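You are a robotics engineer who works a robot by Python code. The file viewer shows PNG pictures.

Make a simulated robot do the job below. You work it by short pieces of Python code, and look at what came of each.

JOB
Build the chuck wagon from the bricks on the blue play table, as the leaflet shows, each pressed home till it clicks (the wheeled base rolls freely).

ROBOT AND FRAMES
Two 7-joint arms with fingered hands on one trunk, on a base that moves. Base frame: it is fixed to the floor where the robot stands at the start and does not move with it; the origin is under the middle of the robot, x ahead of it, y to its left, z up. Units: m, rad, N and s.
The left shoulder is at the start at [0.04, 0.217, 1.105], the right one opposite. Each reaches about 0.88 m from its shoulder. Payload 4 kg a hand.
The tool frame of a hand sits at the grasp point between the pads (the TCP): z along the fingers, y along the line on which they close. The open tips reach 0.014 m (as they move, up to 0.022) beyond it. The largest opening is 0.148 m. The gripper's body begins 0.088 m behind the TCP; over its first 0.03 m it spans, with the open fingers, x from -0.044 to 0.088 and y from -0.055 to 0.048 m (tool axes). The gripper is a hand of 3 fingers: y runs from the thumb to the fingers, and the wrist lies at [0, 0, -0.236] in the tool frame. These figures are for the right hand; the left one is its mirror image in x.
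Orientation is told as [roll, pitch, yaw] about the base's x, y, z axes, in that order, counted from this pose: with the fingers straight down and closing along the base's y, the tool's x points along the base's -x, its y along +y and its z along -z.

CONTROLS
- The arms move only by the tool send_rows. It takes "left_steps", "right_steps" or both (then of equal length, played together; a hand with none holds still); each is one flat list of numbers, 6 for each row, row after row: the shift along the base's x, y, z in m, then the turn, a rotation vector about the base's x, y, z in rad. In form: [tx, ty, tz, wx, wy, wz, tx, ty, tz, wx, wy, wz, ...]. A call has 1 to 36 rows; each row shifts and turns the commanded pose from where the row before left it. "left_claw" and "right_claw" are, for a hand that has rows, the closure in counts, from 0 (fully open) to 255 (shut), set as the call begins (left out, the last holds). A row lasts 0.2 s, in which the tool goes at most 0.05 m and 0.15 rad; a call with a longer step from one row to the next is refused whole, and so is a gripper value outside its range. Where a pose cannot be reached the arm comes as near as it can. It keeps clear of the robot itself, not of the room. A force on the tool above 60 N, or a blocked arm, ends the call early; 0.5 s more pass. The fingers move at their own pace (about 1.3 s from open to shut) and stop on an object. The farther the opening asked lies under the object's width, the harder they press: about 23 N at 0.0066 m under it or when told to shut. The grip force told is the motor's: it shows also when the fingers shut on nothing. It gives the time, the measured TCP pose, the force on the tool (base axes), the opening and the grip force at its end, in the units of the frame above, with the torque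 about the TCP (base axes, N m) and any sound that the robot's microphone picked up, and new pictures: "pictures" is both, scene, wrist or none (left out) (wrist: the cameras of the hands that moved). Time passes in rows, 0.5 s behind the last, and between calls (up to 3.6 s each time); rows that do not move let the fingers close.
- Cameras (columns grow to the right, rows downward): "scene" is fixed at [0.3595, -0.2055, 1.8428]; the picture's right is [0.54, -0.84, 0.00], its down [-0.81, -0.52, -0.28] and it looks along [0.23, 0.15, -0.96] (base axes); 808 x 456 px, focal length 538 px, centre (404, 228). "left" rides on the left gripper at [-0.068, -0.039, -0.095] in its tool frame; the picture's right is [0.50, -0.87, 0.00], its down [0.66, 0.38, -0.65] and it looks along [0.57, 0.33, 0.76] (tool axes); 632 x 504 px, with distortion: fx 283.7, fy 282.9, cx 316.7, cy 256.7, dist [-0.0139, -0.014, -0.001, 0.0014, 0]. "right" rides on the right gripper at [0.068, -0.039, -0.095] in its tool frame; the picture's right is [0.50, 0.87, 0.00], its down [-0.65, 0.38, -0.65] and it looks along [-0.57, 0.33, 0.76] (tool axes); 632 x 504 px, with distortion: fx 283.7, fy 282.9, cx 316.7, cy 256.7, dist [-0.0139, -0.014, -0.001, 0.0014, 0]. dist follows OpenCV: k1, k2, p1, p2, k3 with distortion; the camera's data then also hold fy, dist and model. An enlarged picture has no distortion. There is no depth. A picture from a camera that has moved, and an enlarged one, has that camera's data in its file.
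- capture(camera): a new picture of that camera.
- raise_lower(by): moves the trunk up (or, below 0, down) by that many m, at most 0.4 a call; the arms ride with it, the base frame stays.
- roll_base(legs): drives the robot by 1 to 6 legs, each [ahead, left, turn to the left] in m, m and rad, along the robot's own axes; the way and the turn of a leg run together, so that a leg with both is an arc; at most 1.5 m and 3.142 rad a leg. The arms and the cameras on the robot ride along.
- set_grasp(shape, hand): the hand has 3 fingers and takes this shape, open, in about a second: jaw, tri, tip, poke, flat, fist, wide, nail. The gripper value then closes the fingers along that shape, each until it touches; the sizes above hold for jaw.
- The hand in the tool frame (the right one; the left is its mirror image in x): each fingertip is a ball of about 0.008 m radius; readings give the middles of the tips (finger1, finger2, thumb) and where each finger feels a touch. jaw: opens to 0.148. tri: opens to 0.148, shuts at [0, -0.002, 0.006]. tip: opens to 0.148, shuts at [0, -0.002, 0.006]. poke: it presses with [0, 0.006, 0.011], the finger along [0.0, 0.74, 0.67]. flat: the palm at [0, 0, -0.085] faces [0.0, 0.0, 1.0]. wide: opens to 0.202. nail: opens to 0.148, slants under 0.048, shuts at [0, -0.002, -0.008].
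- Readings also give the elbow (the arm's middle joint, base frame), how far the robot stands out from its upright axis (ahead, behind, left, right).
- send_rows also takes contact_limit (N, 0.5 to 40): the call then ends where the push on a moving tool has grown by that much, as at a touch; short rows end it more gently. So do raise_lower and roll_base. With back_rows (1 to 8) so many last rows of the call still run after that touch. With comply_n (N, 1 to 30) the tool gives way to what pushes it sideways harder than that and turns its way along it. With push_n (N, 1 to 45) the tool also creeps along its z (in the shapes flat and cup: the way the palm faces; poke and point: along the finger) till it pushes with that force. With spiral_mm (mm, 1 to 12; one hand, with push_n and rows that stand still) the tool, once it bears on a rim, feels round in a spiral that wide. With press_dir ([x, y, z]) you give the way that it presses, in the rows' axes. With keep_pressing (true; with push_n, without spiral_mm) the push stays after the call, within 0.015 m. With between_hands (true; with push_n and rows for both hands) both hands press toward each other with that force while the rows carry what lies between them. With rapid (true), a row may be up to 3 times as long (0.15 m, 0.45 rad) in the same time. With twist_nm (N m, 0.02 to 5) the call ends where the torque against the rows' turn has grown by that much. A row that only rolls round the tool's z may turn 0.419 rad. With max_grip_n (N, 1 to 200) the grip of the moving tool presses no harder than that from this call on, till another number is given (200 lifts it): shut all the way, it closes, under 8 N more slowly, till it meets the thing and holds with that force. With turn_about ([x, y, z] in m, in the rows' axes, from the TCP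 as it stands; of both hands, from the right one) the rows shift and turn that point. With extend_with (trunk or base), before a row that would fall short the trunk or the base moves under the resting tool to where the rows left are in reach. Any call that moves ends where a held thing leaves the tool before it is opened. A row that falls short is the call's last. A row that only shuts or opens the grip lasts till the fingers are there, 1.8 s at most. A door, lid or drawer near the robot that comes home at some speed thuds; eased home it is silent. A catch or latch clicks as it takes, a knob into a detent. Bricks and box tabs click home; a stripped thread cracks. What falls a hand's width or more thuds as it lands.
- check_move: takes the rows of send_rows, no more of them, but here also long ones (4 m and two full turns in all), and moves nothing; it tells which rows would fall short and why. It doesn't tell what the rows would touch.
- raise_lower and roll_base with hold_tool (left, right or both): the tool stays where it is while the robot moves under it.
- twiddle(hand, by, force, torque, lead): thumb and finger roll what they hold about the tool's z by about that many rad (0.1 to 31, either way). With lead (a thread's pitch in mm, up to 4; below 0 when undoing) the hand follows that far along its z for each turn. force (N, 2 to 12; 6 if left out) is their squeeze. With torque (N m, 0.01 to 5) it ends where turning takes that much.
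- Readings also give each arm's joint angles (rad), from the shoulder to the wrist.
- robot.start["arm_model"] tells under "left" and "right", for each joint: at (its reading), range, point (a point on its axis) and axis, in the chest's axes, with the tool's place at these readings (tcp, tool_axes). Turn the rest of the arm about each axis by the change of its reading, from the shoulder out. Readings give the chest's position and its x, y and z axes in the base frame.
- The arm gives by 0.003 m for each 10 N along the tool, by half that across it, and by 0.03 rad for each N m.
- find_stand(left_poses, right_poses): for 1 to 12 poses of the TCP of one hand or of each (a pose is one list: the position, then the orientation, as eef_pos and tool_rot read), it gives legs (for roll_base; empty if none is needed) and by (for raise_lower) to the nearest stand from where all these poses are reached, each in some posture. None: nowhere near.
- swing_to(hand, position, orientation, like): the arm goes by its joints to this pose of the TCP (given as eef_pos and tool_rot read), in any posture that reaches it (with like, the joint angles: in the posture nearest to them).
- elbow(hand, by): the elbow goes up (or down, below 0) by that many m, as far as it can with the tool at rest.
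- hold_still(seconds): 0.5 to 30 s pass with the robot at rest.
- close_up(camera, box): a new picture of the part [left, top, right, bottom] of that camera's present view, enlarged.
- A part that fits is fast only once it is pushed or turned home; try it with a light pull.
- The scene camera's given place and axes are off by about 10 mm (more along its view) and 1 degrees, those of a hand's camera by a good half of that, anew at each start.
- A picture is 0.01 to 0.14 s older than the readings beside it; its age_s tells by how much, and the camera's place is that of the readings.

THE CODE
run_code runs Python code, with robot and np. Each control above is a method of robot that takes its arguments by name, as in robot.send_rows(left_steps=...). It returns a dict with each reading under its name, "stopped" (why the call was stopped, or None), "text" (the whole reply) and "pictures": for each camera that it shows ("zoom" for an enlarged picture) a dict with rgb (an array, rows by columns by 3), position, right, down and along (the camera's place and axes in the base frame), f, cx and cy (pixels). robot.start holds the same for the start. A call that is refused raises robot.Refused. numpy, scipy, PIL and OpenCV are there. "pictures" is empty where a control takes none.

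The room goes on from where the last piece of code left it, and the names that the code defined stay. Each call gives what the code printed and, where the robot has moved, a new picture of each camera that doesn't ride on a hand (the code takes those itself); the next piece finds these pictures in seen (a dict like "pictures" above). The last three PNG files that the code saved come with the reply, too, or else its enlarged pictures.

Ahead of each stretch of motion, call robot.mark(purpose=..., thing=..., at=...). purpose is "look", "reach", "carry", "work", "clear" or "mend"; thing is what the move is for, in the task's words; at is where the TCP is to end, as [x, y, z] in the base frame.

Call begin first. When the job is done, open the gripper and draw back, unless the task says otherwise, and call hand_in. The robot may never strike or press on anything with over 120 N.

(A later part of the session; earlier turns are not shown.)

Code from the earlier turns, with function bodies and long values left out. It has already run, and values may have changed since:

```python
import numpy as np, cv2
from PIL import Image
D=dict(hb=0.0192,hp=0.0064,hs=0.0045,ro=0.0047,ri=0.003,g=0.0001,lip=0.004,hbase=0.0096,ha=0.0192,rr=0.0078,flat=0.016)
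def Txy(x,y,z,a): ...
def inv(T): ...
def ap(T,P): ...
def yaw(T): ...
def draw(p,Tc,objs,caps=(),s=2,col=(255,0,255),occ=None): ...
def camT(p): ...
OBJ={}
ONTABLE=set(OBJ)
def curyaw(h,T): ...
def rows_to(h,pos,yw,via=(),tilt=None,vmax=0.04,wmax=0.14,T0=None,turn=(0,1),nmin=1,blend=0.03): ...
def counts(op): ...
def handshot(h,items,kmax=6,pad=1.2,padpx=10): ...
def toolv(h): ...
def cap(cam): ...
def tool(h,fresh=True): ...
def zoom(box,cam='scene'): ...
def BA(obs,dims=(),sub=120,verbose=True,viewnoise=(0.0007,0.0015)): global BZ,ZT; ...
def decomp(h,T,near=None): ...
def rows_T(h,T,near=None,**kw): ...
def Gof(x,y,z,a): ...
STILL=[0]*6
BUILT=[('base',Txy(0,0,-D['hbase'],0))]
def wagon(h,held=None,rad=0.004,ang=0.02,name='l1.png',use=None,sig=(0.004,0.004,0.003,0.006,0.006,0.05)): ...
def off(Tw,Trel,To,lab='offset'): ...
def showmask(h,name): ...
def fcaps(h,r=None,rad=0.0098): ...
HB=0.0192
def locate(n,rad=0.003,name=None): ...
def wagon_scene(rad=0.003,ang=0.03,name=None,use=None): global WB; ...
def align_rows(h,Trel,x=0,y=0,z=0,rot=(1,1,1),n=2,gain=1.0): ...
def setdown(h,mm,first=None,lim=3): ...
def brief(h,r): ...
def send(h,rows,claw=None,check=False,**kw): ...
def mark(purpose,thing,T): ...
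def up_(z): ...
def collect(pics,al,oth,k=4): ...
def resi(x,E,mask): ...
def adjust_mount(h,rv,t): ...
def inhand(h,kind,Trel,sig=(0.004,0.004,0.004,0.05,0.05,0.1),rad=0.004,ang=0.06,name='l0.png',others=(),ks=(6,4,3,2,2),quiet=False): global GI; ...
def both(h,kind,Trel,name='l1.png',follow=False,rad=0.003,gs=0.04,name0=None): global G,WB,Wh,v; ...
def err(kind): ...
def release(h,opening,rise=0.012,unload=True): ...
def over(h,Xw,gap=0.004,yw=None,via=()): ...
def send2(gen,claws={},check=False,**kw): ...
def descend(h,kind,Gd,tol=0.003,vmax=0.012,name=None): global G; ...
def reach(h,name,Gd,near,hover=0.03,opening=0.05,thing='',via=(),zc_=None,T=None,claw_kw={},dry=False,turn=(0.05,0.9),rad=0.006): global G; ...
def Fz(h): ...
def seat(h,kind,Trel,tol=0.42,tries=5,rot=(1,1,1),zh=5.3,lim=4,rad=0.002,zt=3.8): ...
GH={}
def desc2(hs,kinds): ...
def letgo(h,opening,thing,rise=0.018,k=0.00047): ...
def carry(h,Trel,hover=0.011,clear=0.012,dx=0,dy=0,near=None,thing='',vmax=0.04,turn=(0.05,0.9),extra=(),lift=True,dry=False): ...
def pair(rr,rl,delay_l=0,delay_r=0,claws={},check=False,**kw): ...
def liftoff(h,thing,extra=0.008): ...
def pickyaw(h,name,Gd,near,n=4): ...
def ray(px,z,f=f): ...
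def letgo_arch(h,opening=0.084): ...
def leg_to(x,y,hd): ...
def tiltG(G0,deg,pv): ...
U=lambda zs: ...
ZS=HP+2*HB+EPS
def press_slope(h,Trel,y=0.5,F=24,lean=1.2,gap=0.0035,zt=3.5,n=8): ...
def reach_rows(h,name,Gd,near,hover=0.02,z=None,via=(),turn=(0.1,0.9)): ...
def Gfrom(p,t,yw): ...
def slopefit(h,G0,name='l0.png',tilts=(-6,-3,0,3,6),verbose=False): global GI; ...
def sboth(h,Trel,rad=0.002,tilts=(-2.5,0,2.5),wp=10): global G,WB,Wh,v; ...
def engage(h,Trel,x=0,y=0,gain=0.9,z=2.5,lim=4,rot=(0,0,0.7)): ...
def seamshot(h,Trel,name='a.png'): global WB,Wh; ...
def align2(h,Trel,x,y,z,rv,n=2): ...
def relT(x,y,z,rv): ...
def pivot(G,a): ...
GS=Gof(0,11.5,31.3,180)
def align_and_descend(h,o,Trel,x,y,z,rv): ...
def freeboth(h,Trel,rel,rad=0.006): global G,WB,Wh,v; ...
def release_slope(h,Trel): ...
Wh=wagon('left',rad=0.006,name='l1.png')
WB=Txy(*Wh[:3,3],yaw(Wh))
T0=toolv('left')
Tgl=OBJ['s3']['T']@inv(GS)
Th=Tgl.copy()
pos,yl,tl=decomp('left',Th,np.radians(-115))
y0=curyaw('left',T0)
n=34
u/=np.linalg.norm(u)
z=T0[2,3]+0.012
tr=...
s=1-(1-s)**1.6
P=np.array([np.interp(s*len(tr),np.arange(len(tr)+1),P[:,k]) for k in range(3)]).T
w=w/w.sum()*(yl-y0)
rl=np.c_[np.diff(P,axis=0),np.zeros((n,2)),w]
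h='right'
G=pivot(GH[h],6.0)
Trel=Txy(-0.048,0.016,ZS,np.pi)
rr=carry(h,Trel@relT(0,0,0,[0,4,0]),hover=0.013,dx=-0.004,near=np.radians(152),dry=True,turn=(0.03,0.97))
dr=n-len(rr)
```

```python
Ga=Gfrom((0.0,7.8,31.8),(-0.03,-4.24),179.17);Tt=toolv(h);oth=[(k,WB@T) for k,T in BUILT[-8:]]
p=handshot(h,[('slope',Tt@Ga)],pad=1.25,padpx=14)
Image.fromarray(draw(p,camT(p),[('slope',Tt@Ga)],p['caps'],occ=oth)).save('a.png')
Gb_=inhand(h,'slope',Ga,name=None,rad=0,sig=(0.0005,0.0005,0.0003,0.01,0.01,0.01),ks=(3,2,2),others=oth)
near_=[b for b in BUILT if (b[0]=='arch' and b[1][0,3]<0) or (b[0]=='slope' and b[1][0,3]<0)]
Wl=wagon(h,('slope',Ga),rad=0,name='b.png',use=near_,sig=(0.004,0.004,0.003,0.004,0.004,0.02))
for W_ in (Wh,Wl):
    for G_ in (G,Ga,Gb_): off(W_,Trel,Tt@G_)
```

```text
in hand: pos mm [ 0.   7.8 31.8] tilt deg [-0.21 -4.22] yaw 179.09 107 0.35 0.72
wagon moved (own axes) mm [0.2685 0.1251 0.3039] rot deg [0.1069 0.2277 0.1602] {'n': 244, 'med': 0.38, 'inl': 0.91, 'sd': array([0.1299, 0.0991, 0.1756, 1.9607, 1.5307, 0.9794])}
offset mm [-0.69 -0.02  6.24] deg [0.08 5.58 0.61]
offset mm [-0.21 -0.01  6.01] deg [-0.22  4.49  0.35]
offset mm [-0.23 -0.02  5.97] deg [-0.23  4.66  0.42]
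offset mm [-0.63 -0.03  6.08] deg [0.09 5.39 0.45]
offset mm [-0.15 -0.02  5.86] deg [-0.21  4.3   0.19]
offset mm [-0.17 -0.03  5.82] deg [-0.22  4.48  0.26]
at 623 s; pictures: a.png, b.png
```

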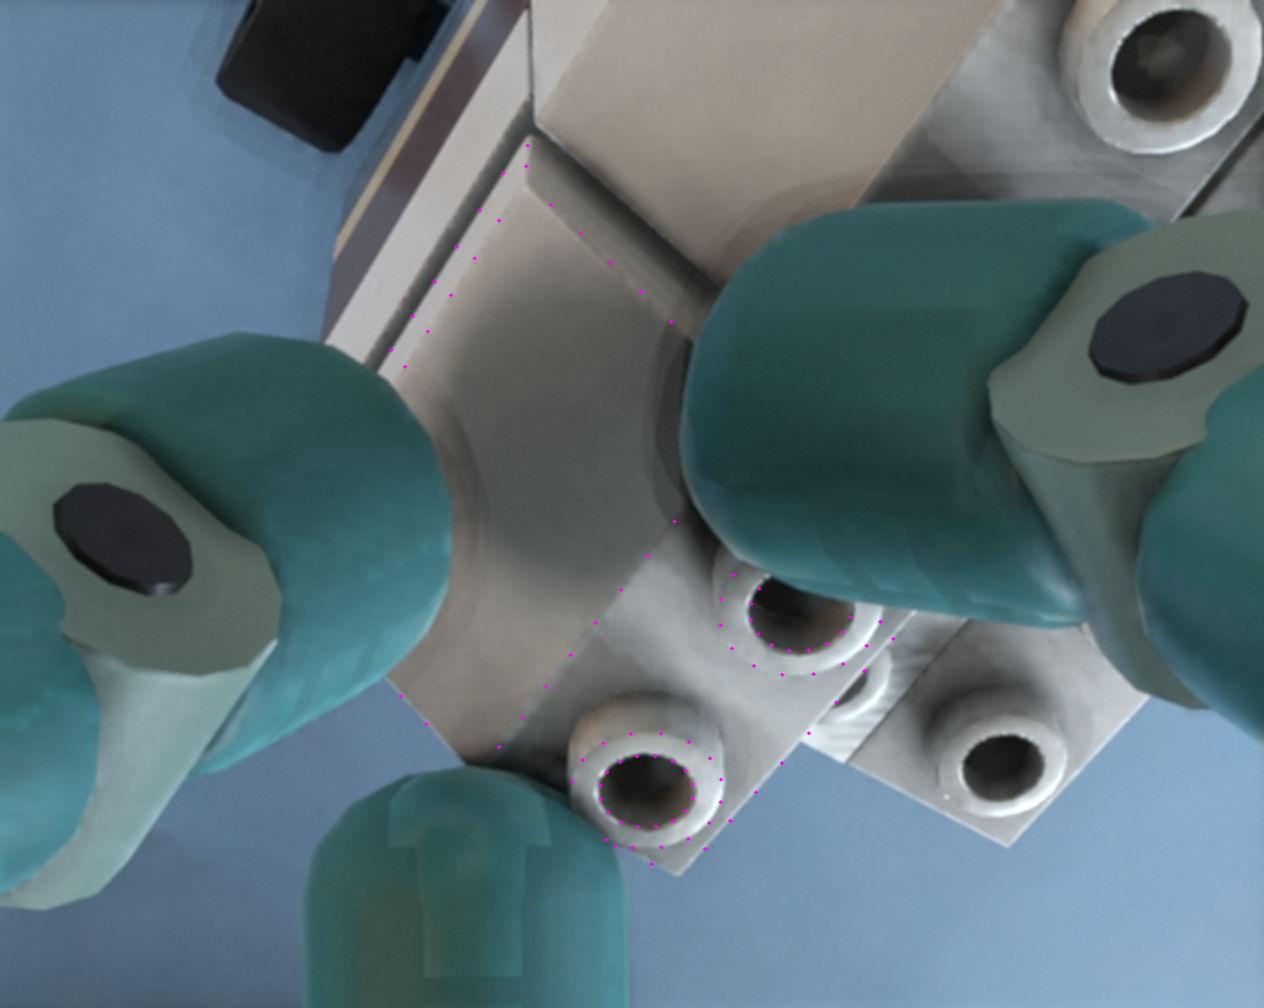

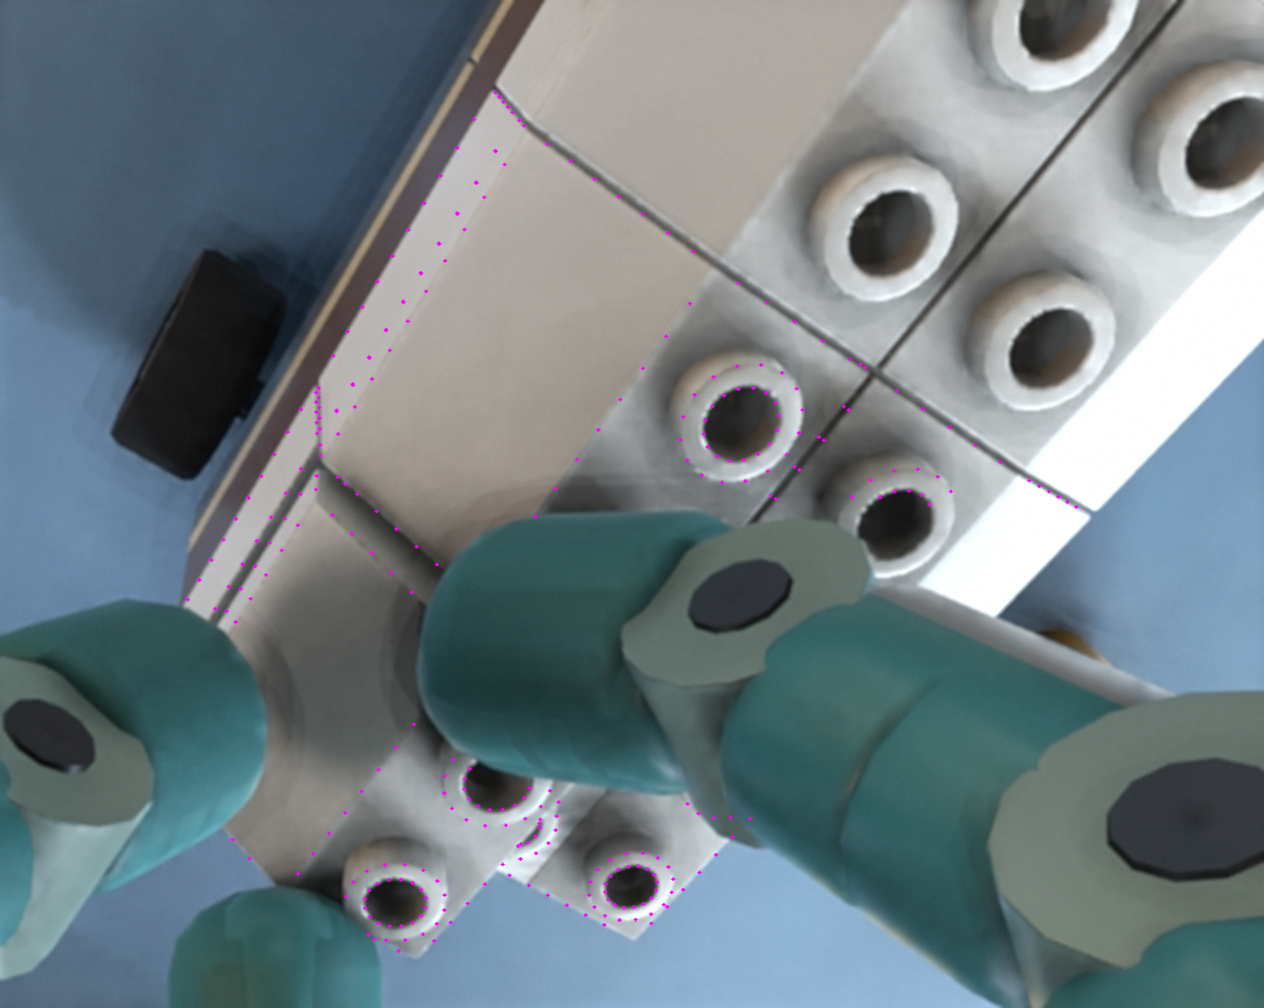

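```python
G=Gb_;v=off(Wh,Trel,Tt@G)
r=engage(h,Trel,-0.05,-0.05,z=2.7,rot=(0,0,0))
def tboth(h,Trel,rad=0.002):
    global G,Wh,WB,v
    G=inhand(h,'slope',G,name='l0.png',rad=0,sig=(0.0005,0.0007,0.0004,0.015,0.015,0.015),ks=(4,3,2,2),others=[(k,WB@T) for k,T in BUILT[-8:]]);GH[h]=G
    Wh=wagon(h,('slope',G),rad=rad,name='l1.png',sig=(0.004,0.004,0.003,0.004,0.004,0.05));WB=Txy(*Wh[:3,3],yaw(Wh))
    v=off(Wh,Trel,toolv(h)@G)
tboth(h,Trel)
```

```text
offset mm [-0.23 -0.02  5.97] deg [-0.23  4.66  0.42]
right t 625.9 pos [0.6477, -0.1645, 0.8331] rot [-0.078, 0.07, 2.644] F [-0.9, -0.8, 2.1] M [-0.01, 0.01, 0.02] open 0.023 grip 5.1
  tips [[18.7, 7.9, 5.5], [-18.7, 8.0, 5.6], [0.1, -14.5, 3.4]] q [1.538, 0.545, -1.67, 2.063, -2.306, 1.765, 0.147]  ['right_touch: [[0.0159, 0.0092, 0.0154], [-0.0159, 0.0107, 0.015], -]']
in hand: pos mm [ 0.3  7.7 32. ] tilt deg [-0.25 -3.92] yaw 179.44 112 0.37 0.79
wagon moved (own axes) mm [-1.0258  0.557   0.8941] rot deg [ 0.0524  0.4549 -0.0199] {'n': 1211, 'med': 0.38, 'inl': 0.91, 'sd': array([0.0448, 0.0431, 0.0724, 0.7455, 0.8981, 0.5413])}
offset mm [-0.3  -0.1   4.01] deg [-0.5   4.67  0.07]
at 628 s; pictures: scene, l0.png, l1.png
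```

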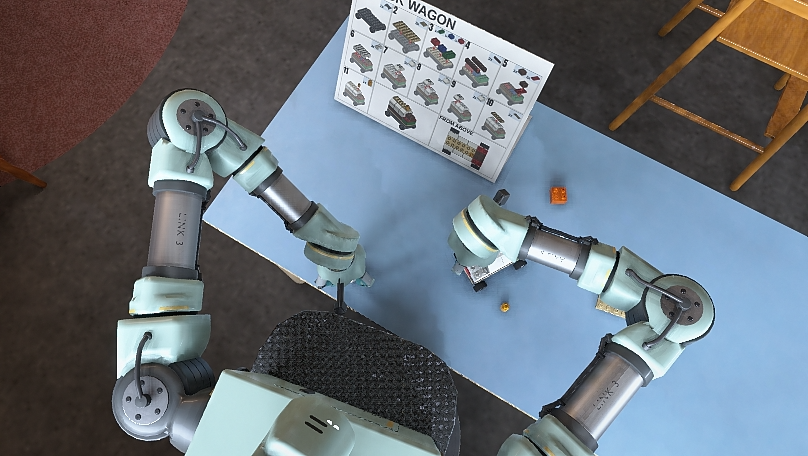

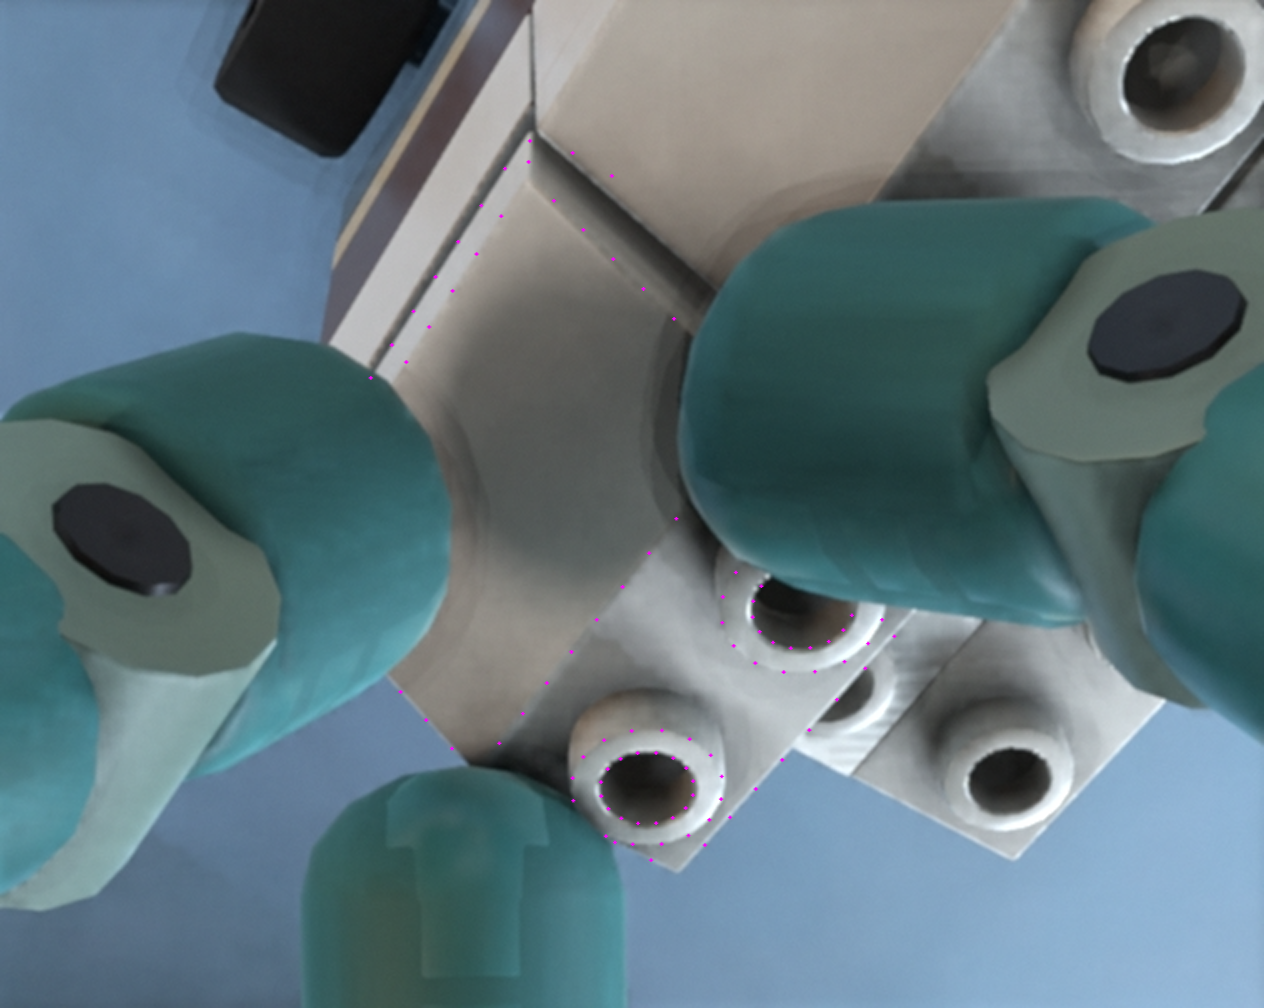

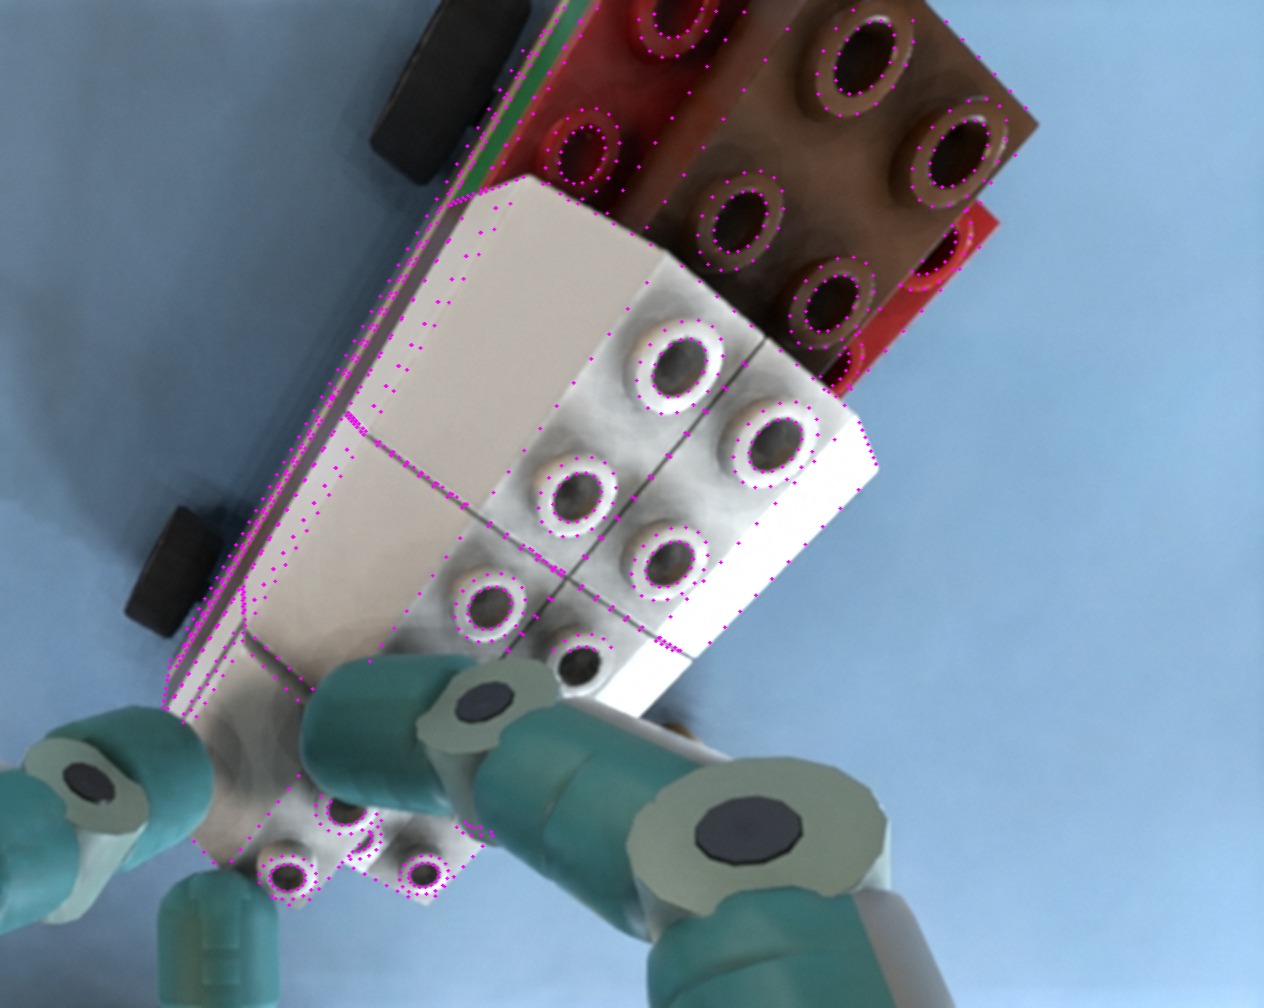

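```python
release_slope(h,Trel)
```

```text
right t 629.8 pos [0.649, -0.1651, 0.8434] rot [-0.074, 0.065, 2.643] F [-0.1, 0.9, 0.6] M [-0.02, 0.04, -0.01] open 0.0326 grip 0.1
  tips [[20.5, 11.8, 6.5], [-20.8, 13.5, 6.1], [0.2, -24.2, 5.8]] q [1.559, 0.545, -1.66, 2.059, -2.279, 1.778, 0.133]  []
wagon moved (own axes) mm [ 2.2554 -0.5255  0.2296] rot deg [0.0126 0.5206 0.0002] {'n': 1285, 'med': 0.37, 'inl': 0.91, 'sd': array([0.0452, 0.0425, 0.075 , 0.7328, 0.9015, 0.5199])}
in hand: pos mm [ 1.9  7.9 41.5] tilt deg [-0.25 -3.62] yaw 178.54 100 0.75 0.61
offset mm [-0.82 -0.75  4.77] deg [-0.5   4.53  0.95]
at 630 s; pictures: scene, l1.png, l0.png
```

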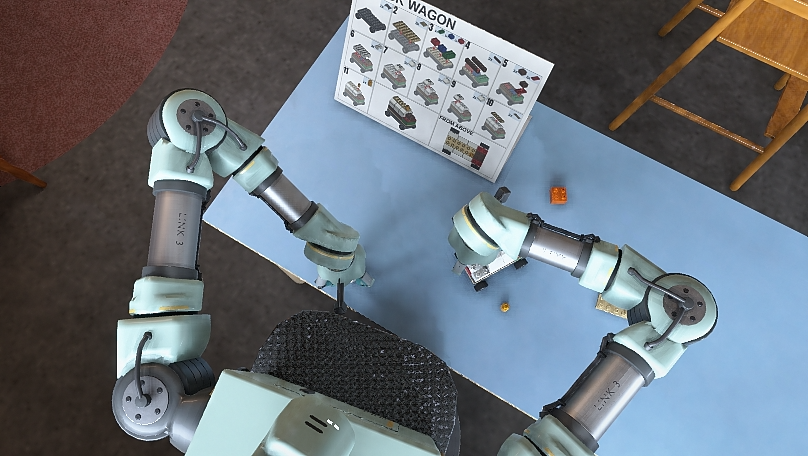

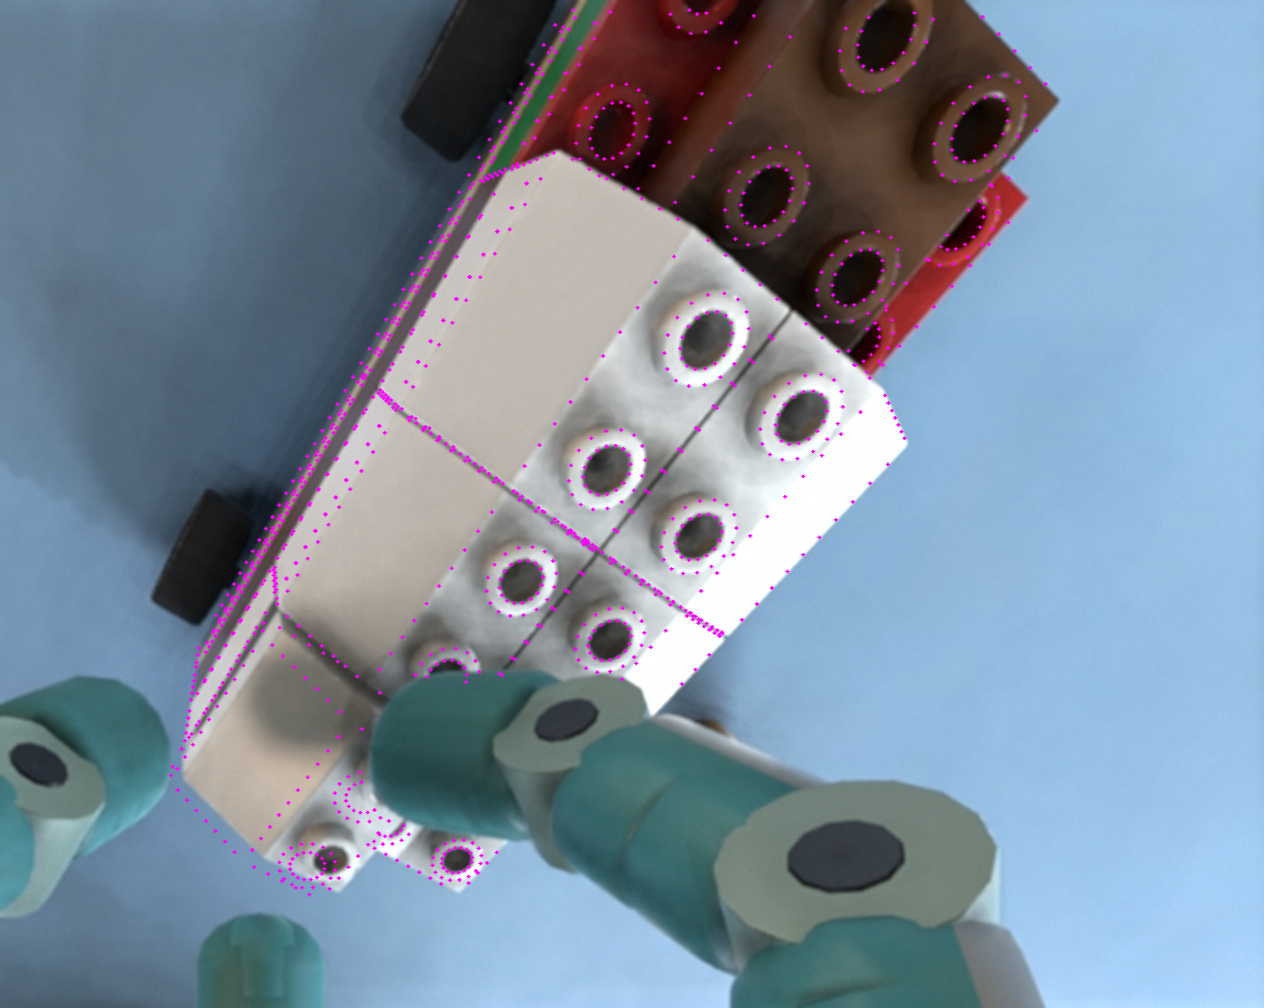

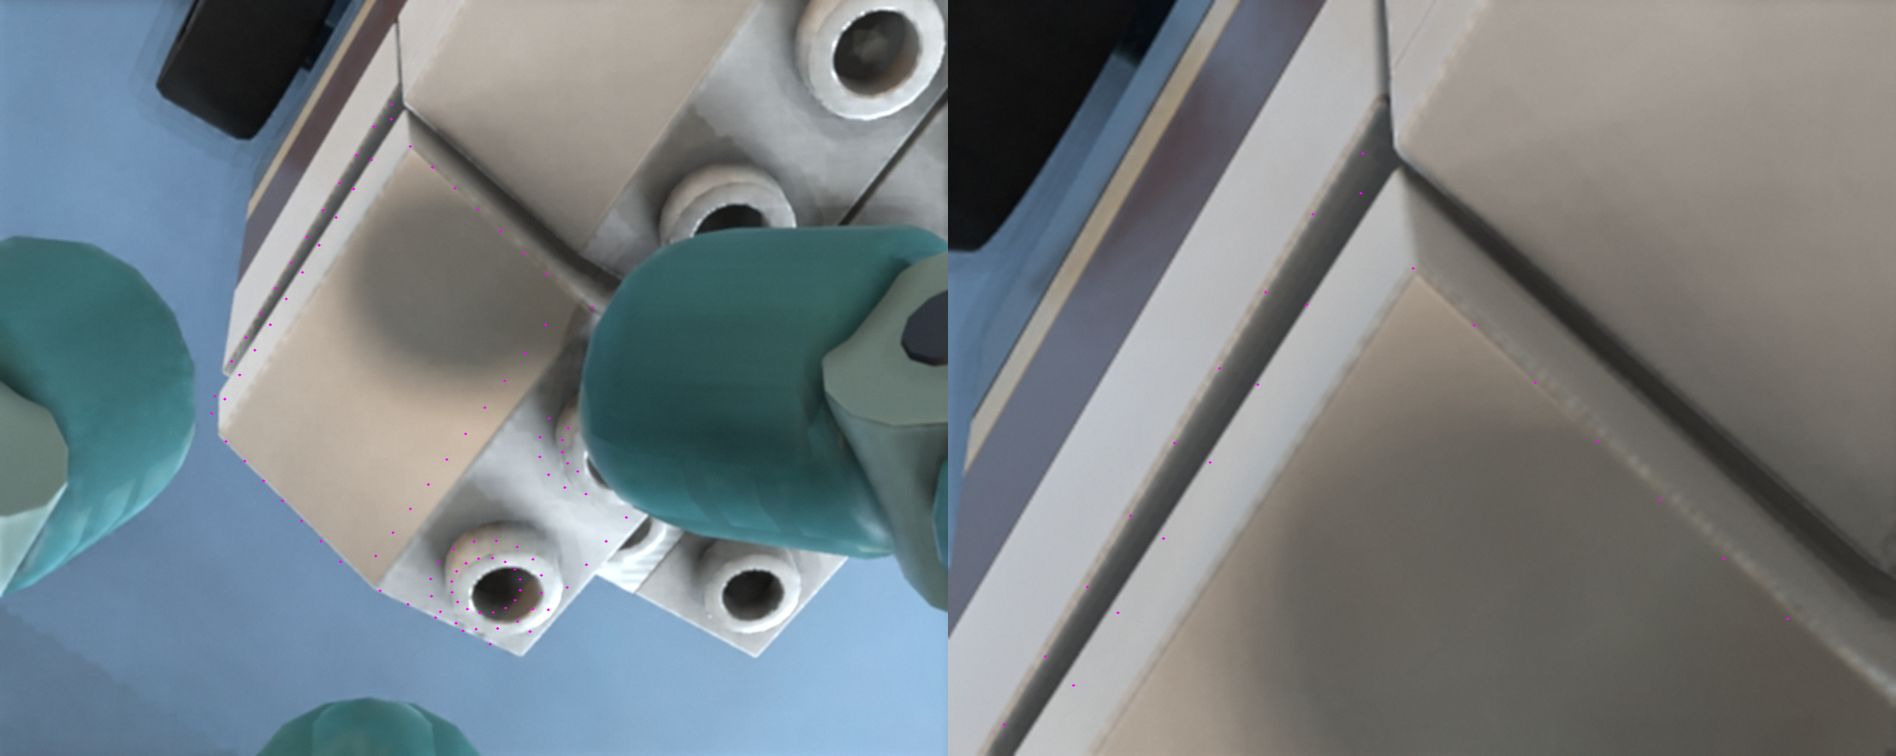

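```python
for rv in ([-5,4,0],[-5,1.5,0],[-8,3,0]):
    G=slopefit(h,inv(toolv(h))@Wh@Trel@relT(0,0,4.5,rv),tilts=(-1.5,0,1.5),wp=0,name='l%d.png'%(abs(rv[0])+int(rv[1])))
    v=off(Wh,Trel,toolv(h)@G)
```

```text
in hand: pos mm [ 1.4  8.7 41.8] tilt deg [0.58 1.09] yaw -179.66 129 0.27 0.84
offset mm [-0.35 -0.    4.38] deg [-5.28  3.69 -0.64]
in hand: pos mm [ 1.4  8.7 41.8] tilt deg [0.6 1.1] yaw -179.65 124 0.29 0.84
offset mm [-0.35 -0.    4.39] deg [-5.29  3.67 -0.64]
in hand: pos mm [ 1.4  8.7 41.7] tilt deg [0.82 0.92] yaw -179.57 126 0.23 0.85
offset mm [-0.36 -0.01  4.48] deg [-5.11  3.45 -0.72]
at 630 s; pictures: l9.png, l6.png, l11.png
```

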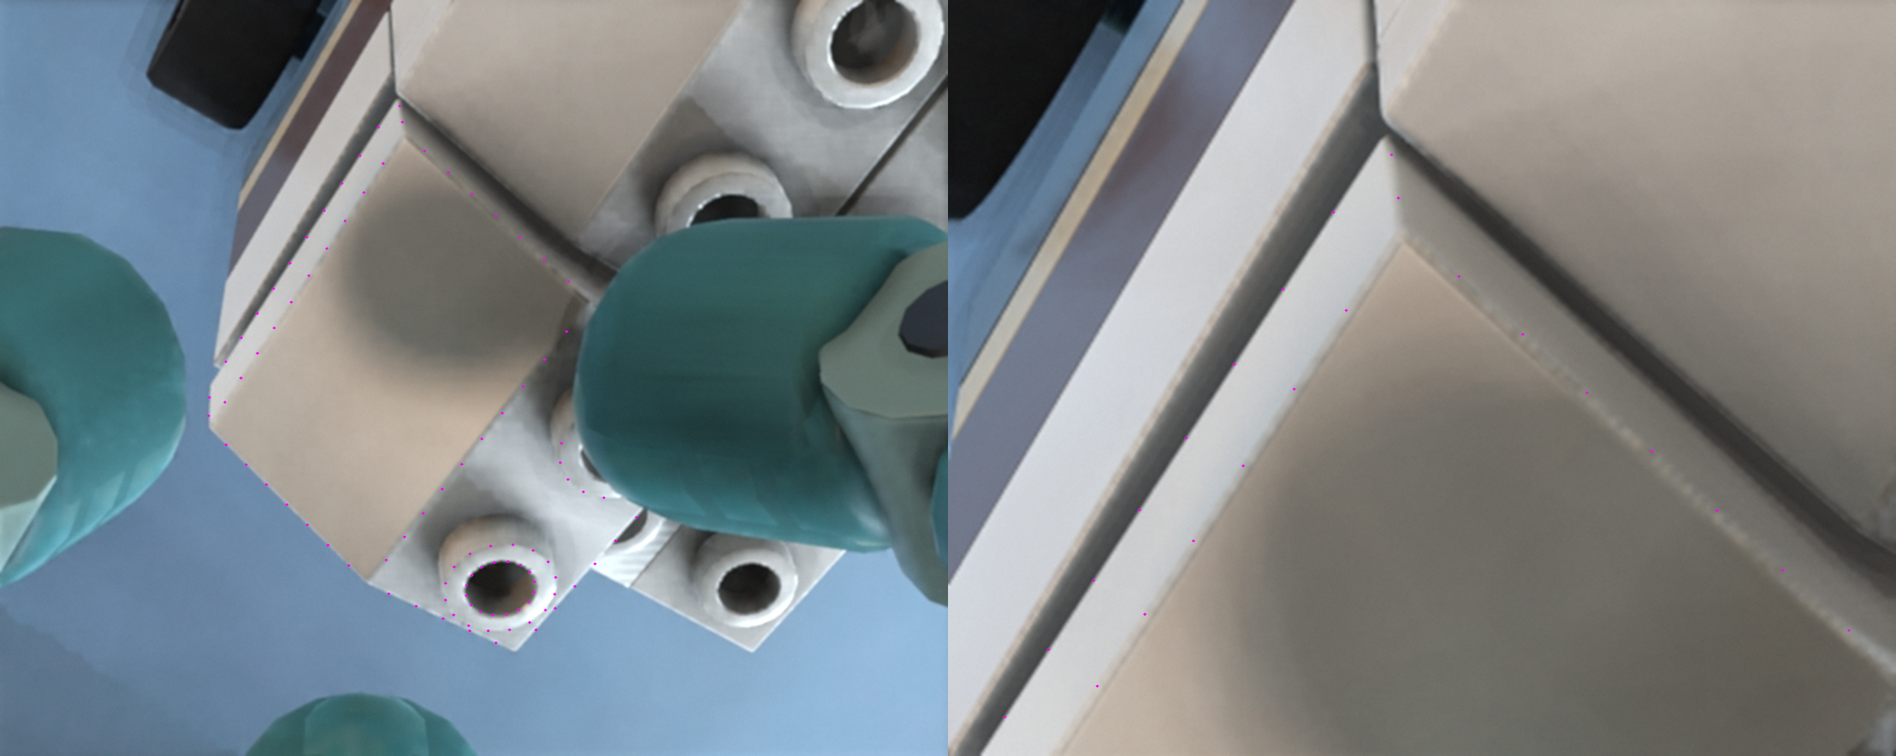

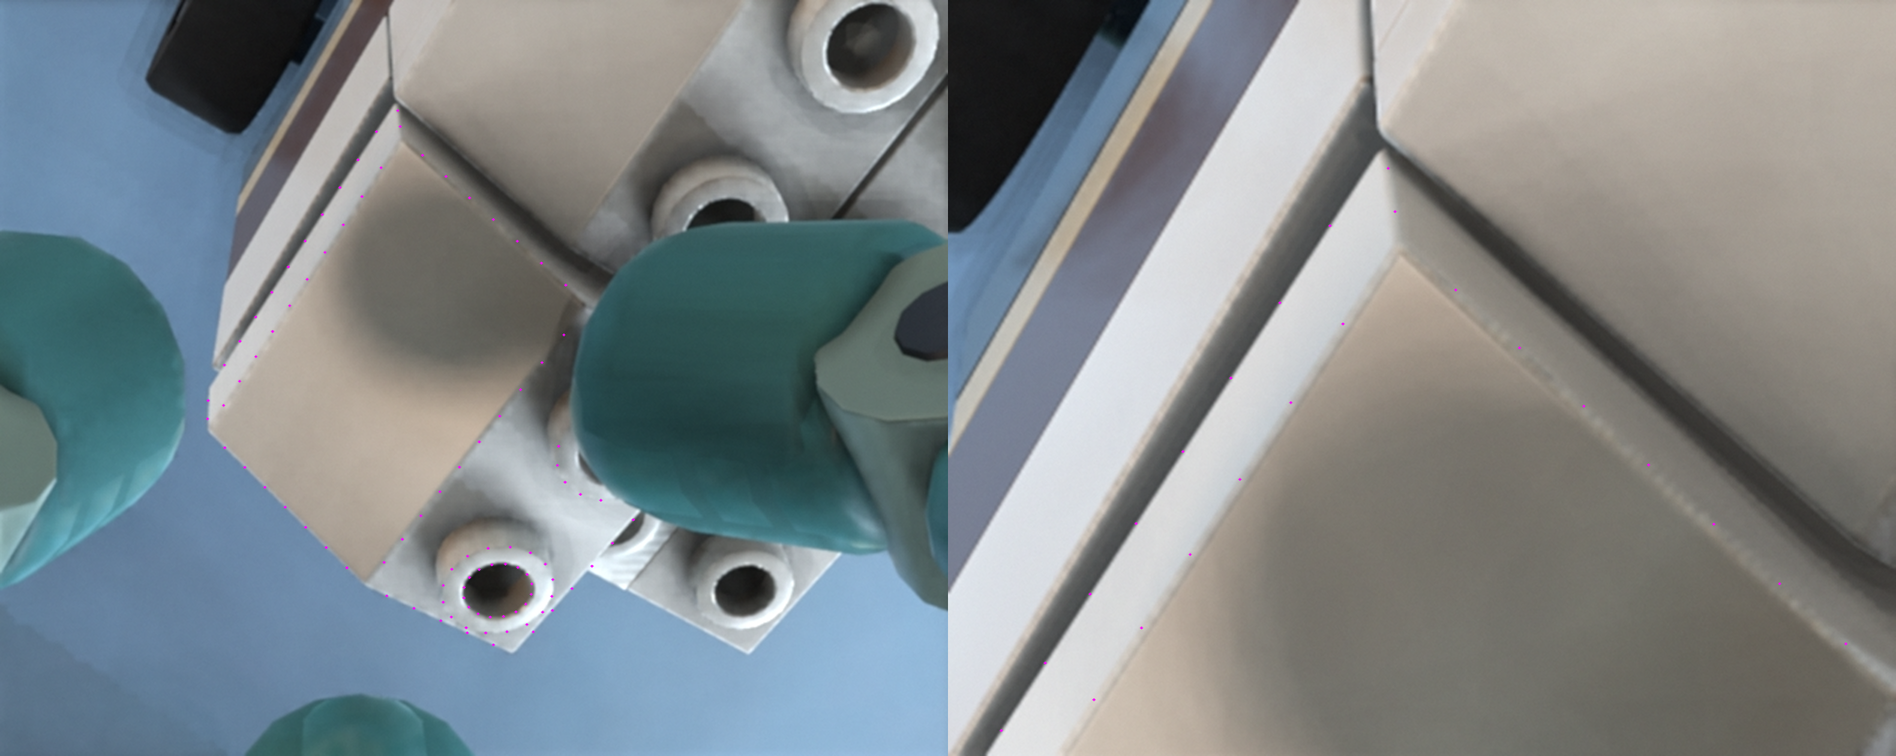

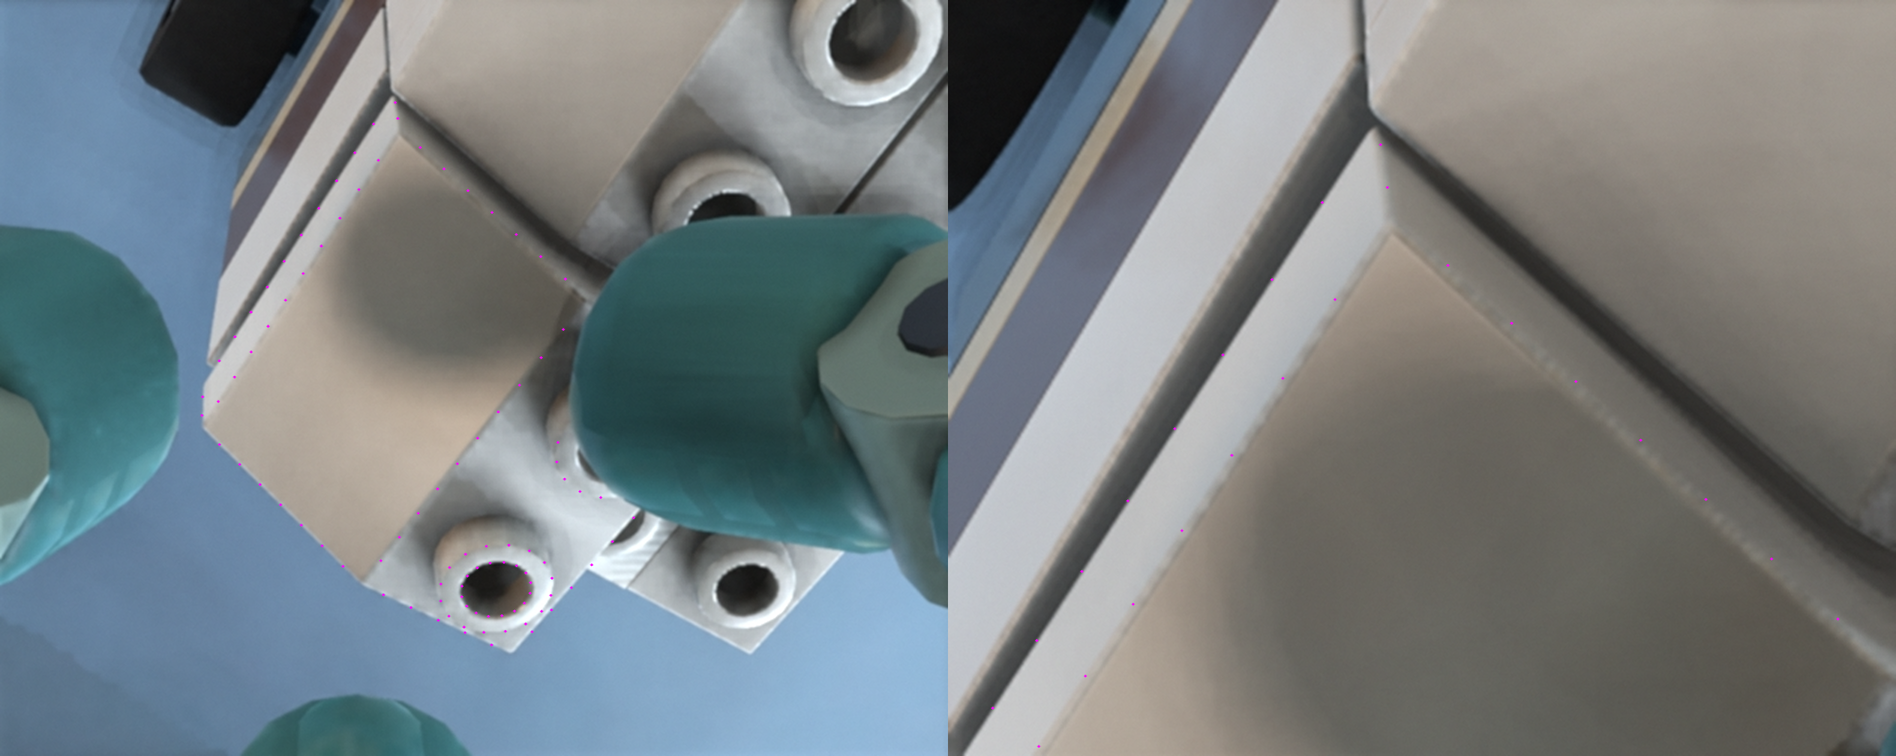

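```python
def press_slope(h,Trel,x=0,y=0.5,F=24,lean=1.2,gap=0.0035,zt=3.5,n=8):
    Xw=ap(Trel,[x/1000,y/1000,HB+D['hs']+zt/1000])
    mark('work','white slope',ap(WB,Xw)+up_(0.011))
    over(h,Xw,gap=gap)
    u=(WB@Trel)[:3,1]*-lean/1000
    rows=[STILL]*1+[np.r_[u/4,0,0,0]]*4+[STILL]*(n-5)
    return send(h,rows,push_n=F)
r=press_slope(h,Trel,x=-2.5,y=3.0,F=30,lean=2.2,zt=4.2)
seamshot(h,Trel)
```

```text
right t 631.6 pos [0.6498, -0.1761, 0.8424] rot [-0.002, 0.005, 2.637] F [-0.3, -0.1, 0.2] M [0.01, -0.01, -0.02] open 0.0001 grip 14.9
  tips [[5.3, 4.4, 6.9], [-6.1, 5.2, 6.0], [-0.6, -5.8, 6.8]] q [1.56, 0.555, -1.66, 1.991, -2.189, 1.798, 0.047]  []
right t 633.5 pos [0.6493, -0.1741, 0.8329] rot [-0.006, 0.009, 2.637] F [-3.3, -3.7, 30.6] M [-0.18, 0.05, -0.04] open 0.0001 grip 15.3
  tips [[3.3, 4.8, 4.2], [-7.4, 3.6, 6.4], [-0.2, -5.5, 7.0]] q [1.541, 0.545, -1.669, 1.97, -2.204, 1.78, 0.045]  ['right_touch: [[0.0005, 0.0037, 0.0094], -, -]', 'heard: click']
wagon moved (own axes) mm [-4.4802 -0.4335 -0.6757] rot deg [-0.0421  0.2631 -0.0046] {'n': 1182, 'med': 0.35, 'inl': 0.9, 'sd': array([0.0511, 0.0413, 0.0737, 0.628 , 1.0663, 0.5322])}
at 634 s; pictures: scene, l1.png, a.png
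```

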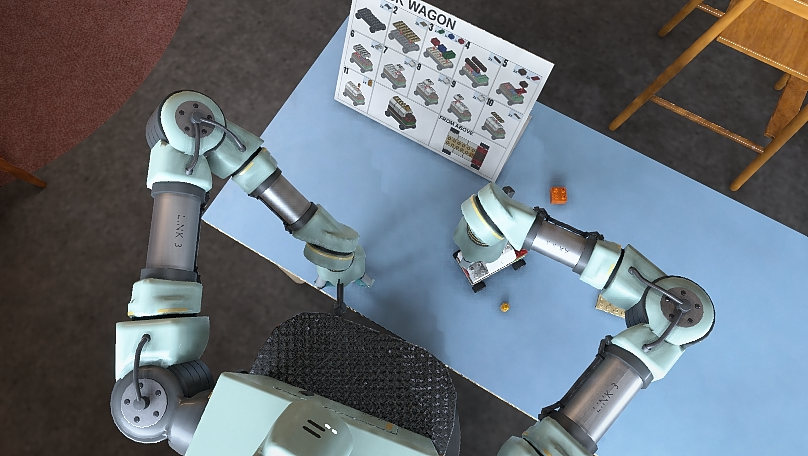

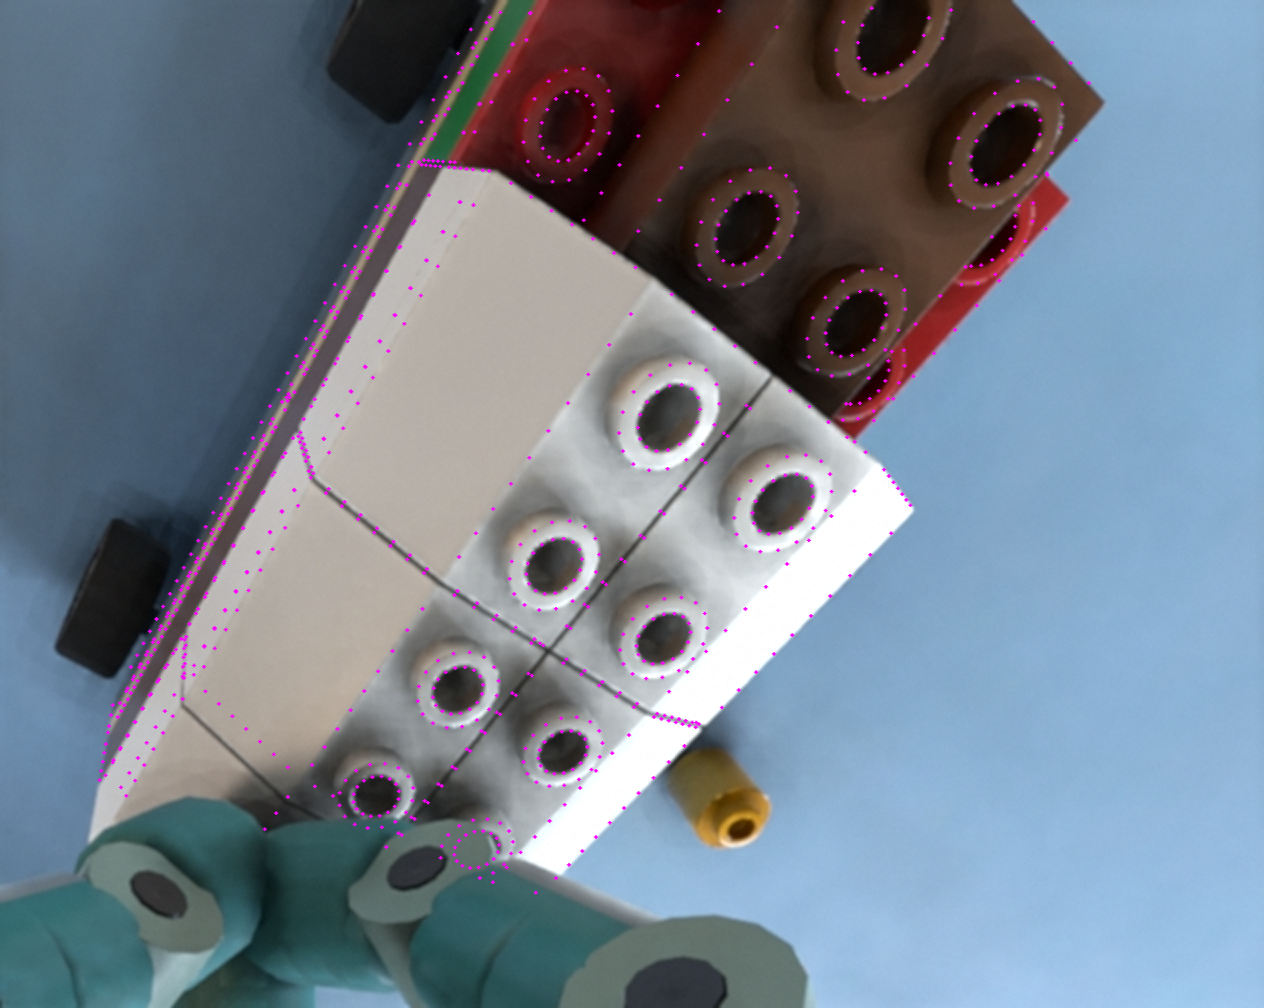

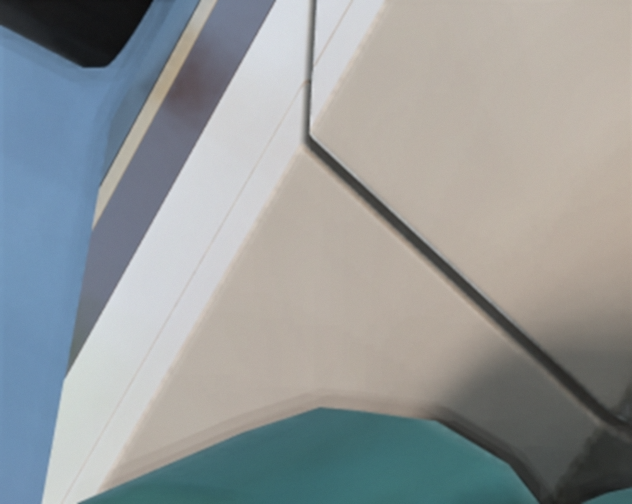

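```python
BUILT.append(('slope',Trel));ONTABLE.discard('s5')
d=0.00047*Fz('right')*1000
mark('clear','white slope',toolv('right')[:3,3]+up_(0.01))
r=pair(U([d*0.55,d*0.45+1,10]),np.zeros((4,6)),claws={'left':counts(0.016)},max_grip_n=5)
Wh=wagon('right',rad=0.006,name='l1.png');WB=Txy(*Wh[:3,3],yaw(Wh))
GH['left']=slopefit('left',GH['left']@Txy(0,-0.004,0,0),wp=2)
print(OBJ['p26']['T'][:3,3],np.degrees(yaw(OBJ['p26']['T'])),OBJ['round']['T'][:3,3])
```

```text
rows 3 4 least distance 0.269
right t 635.0 pos [0.6511, -0.1733, 0.8449] rot [-0.002, 0.006, 2.636] F [0.7, 0.6, 0.4] M [0.01, 0.03, 0.0] open 0.0001 grip 5.4
  tips [[4.7, 4.5, 7.8], [-7.4, 3.8, 6.6], [-0.2, -6.3, 6.7]] q [1.567, 0.548, -1.658, 1.983, -2.182, 1.799, 0.042]  []
left t 635.0 pos [0.4917, 0.0228, 0.7512] rot [0.006, 0.0, -2.014] F [-0.5, 0.0, -0.1] M [0.01, 0.02, 0.01] open 0.0249 grip 4.9
  tips [[-20.4, 8.3, 6.3], [19.1, 7.1, 6.5], [-0.2, -16.4, 3.4]] q [1.726, 0.414, -2.269, 2.306, -2.253, 1.187, -2.196]  ['left_touch: [[-0.0155, 0.011, 0.0139], [0.0145, 0.0092, 0.0136], -]']
wagon moved (own axes) mm [5.0691 0.6254 0.031 ] rot deg [-0.1045  0.2671 -0.1291] {'n': 1239, 'med': 0.35, 'inl': 0.9, 'sd': array([0.044 , 0.0353, 0.0628, 0.5952, 0.8934, 0.4639])}
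in hand: pos mm [-0.5  7.6 31.9] tilt deg [0.39 0.32] yaw 179.05 152 0.36 0.9
[ 0.7407 -0.4869  0.7188] -76.9270903056356 [ 0.6112 -0.2859  0.7188]
at 639 s; pictures: scene, l1.png, l0.png
```

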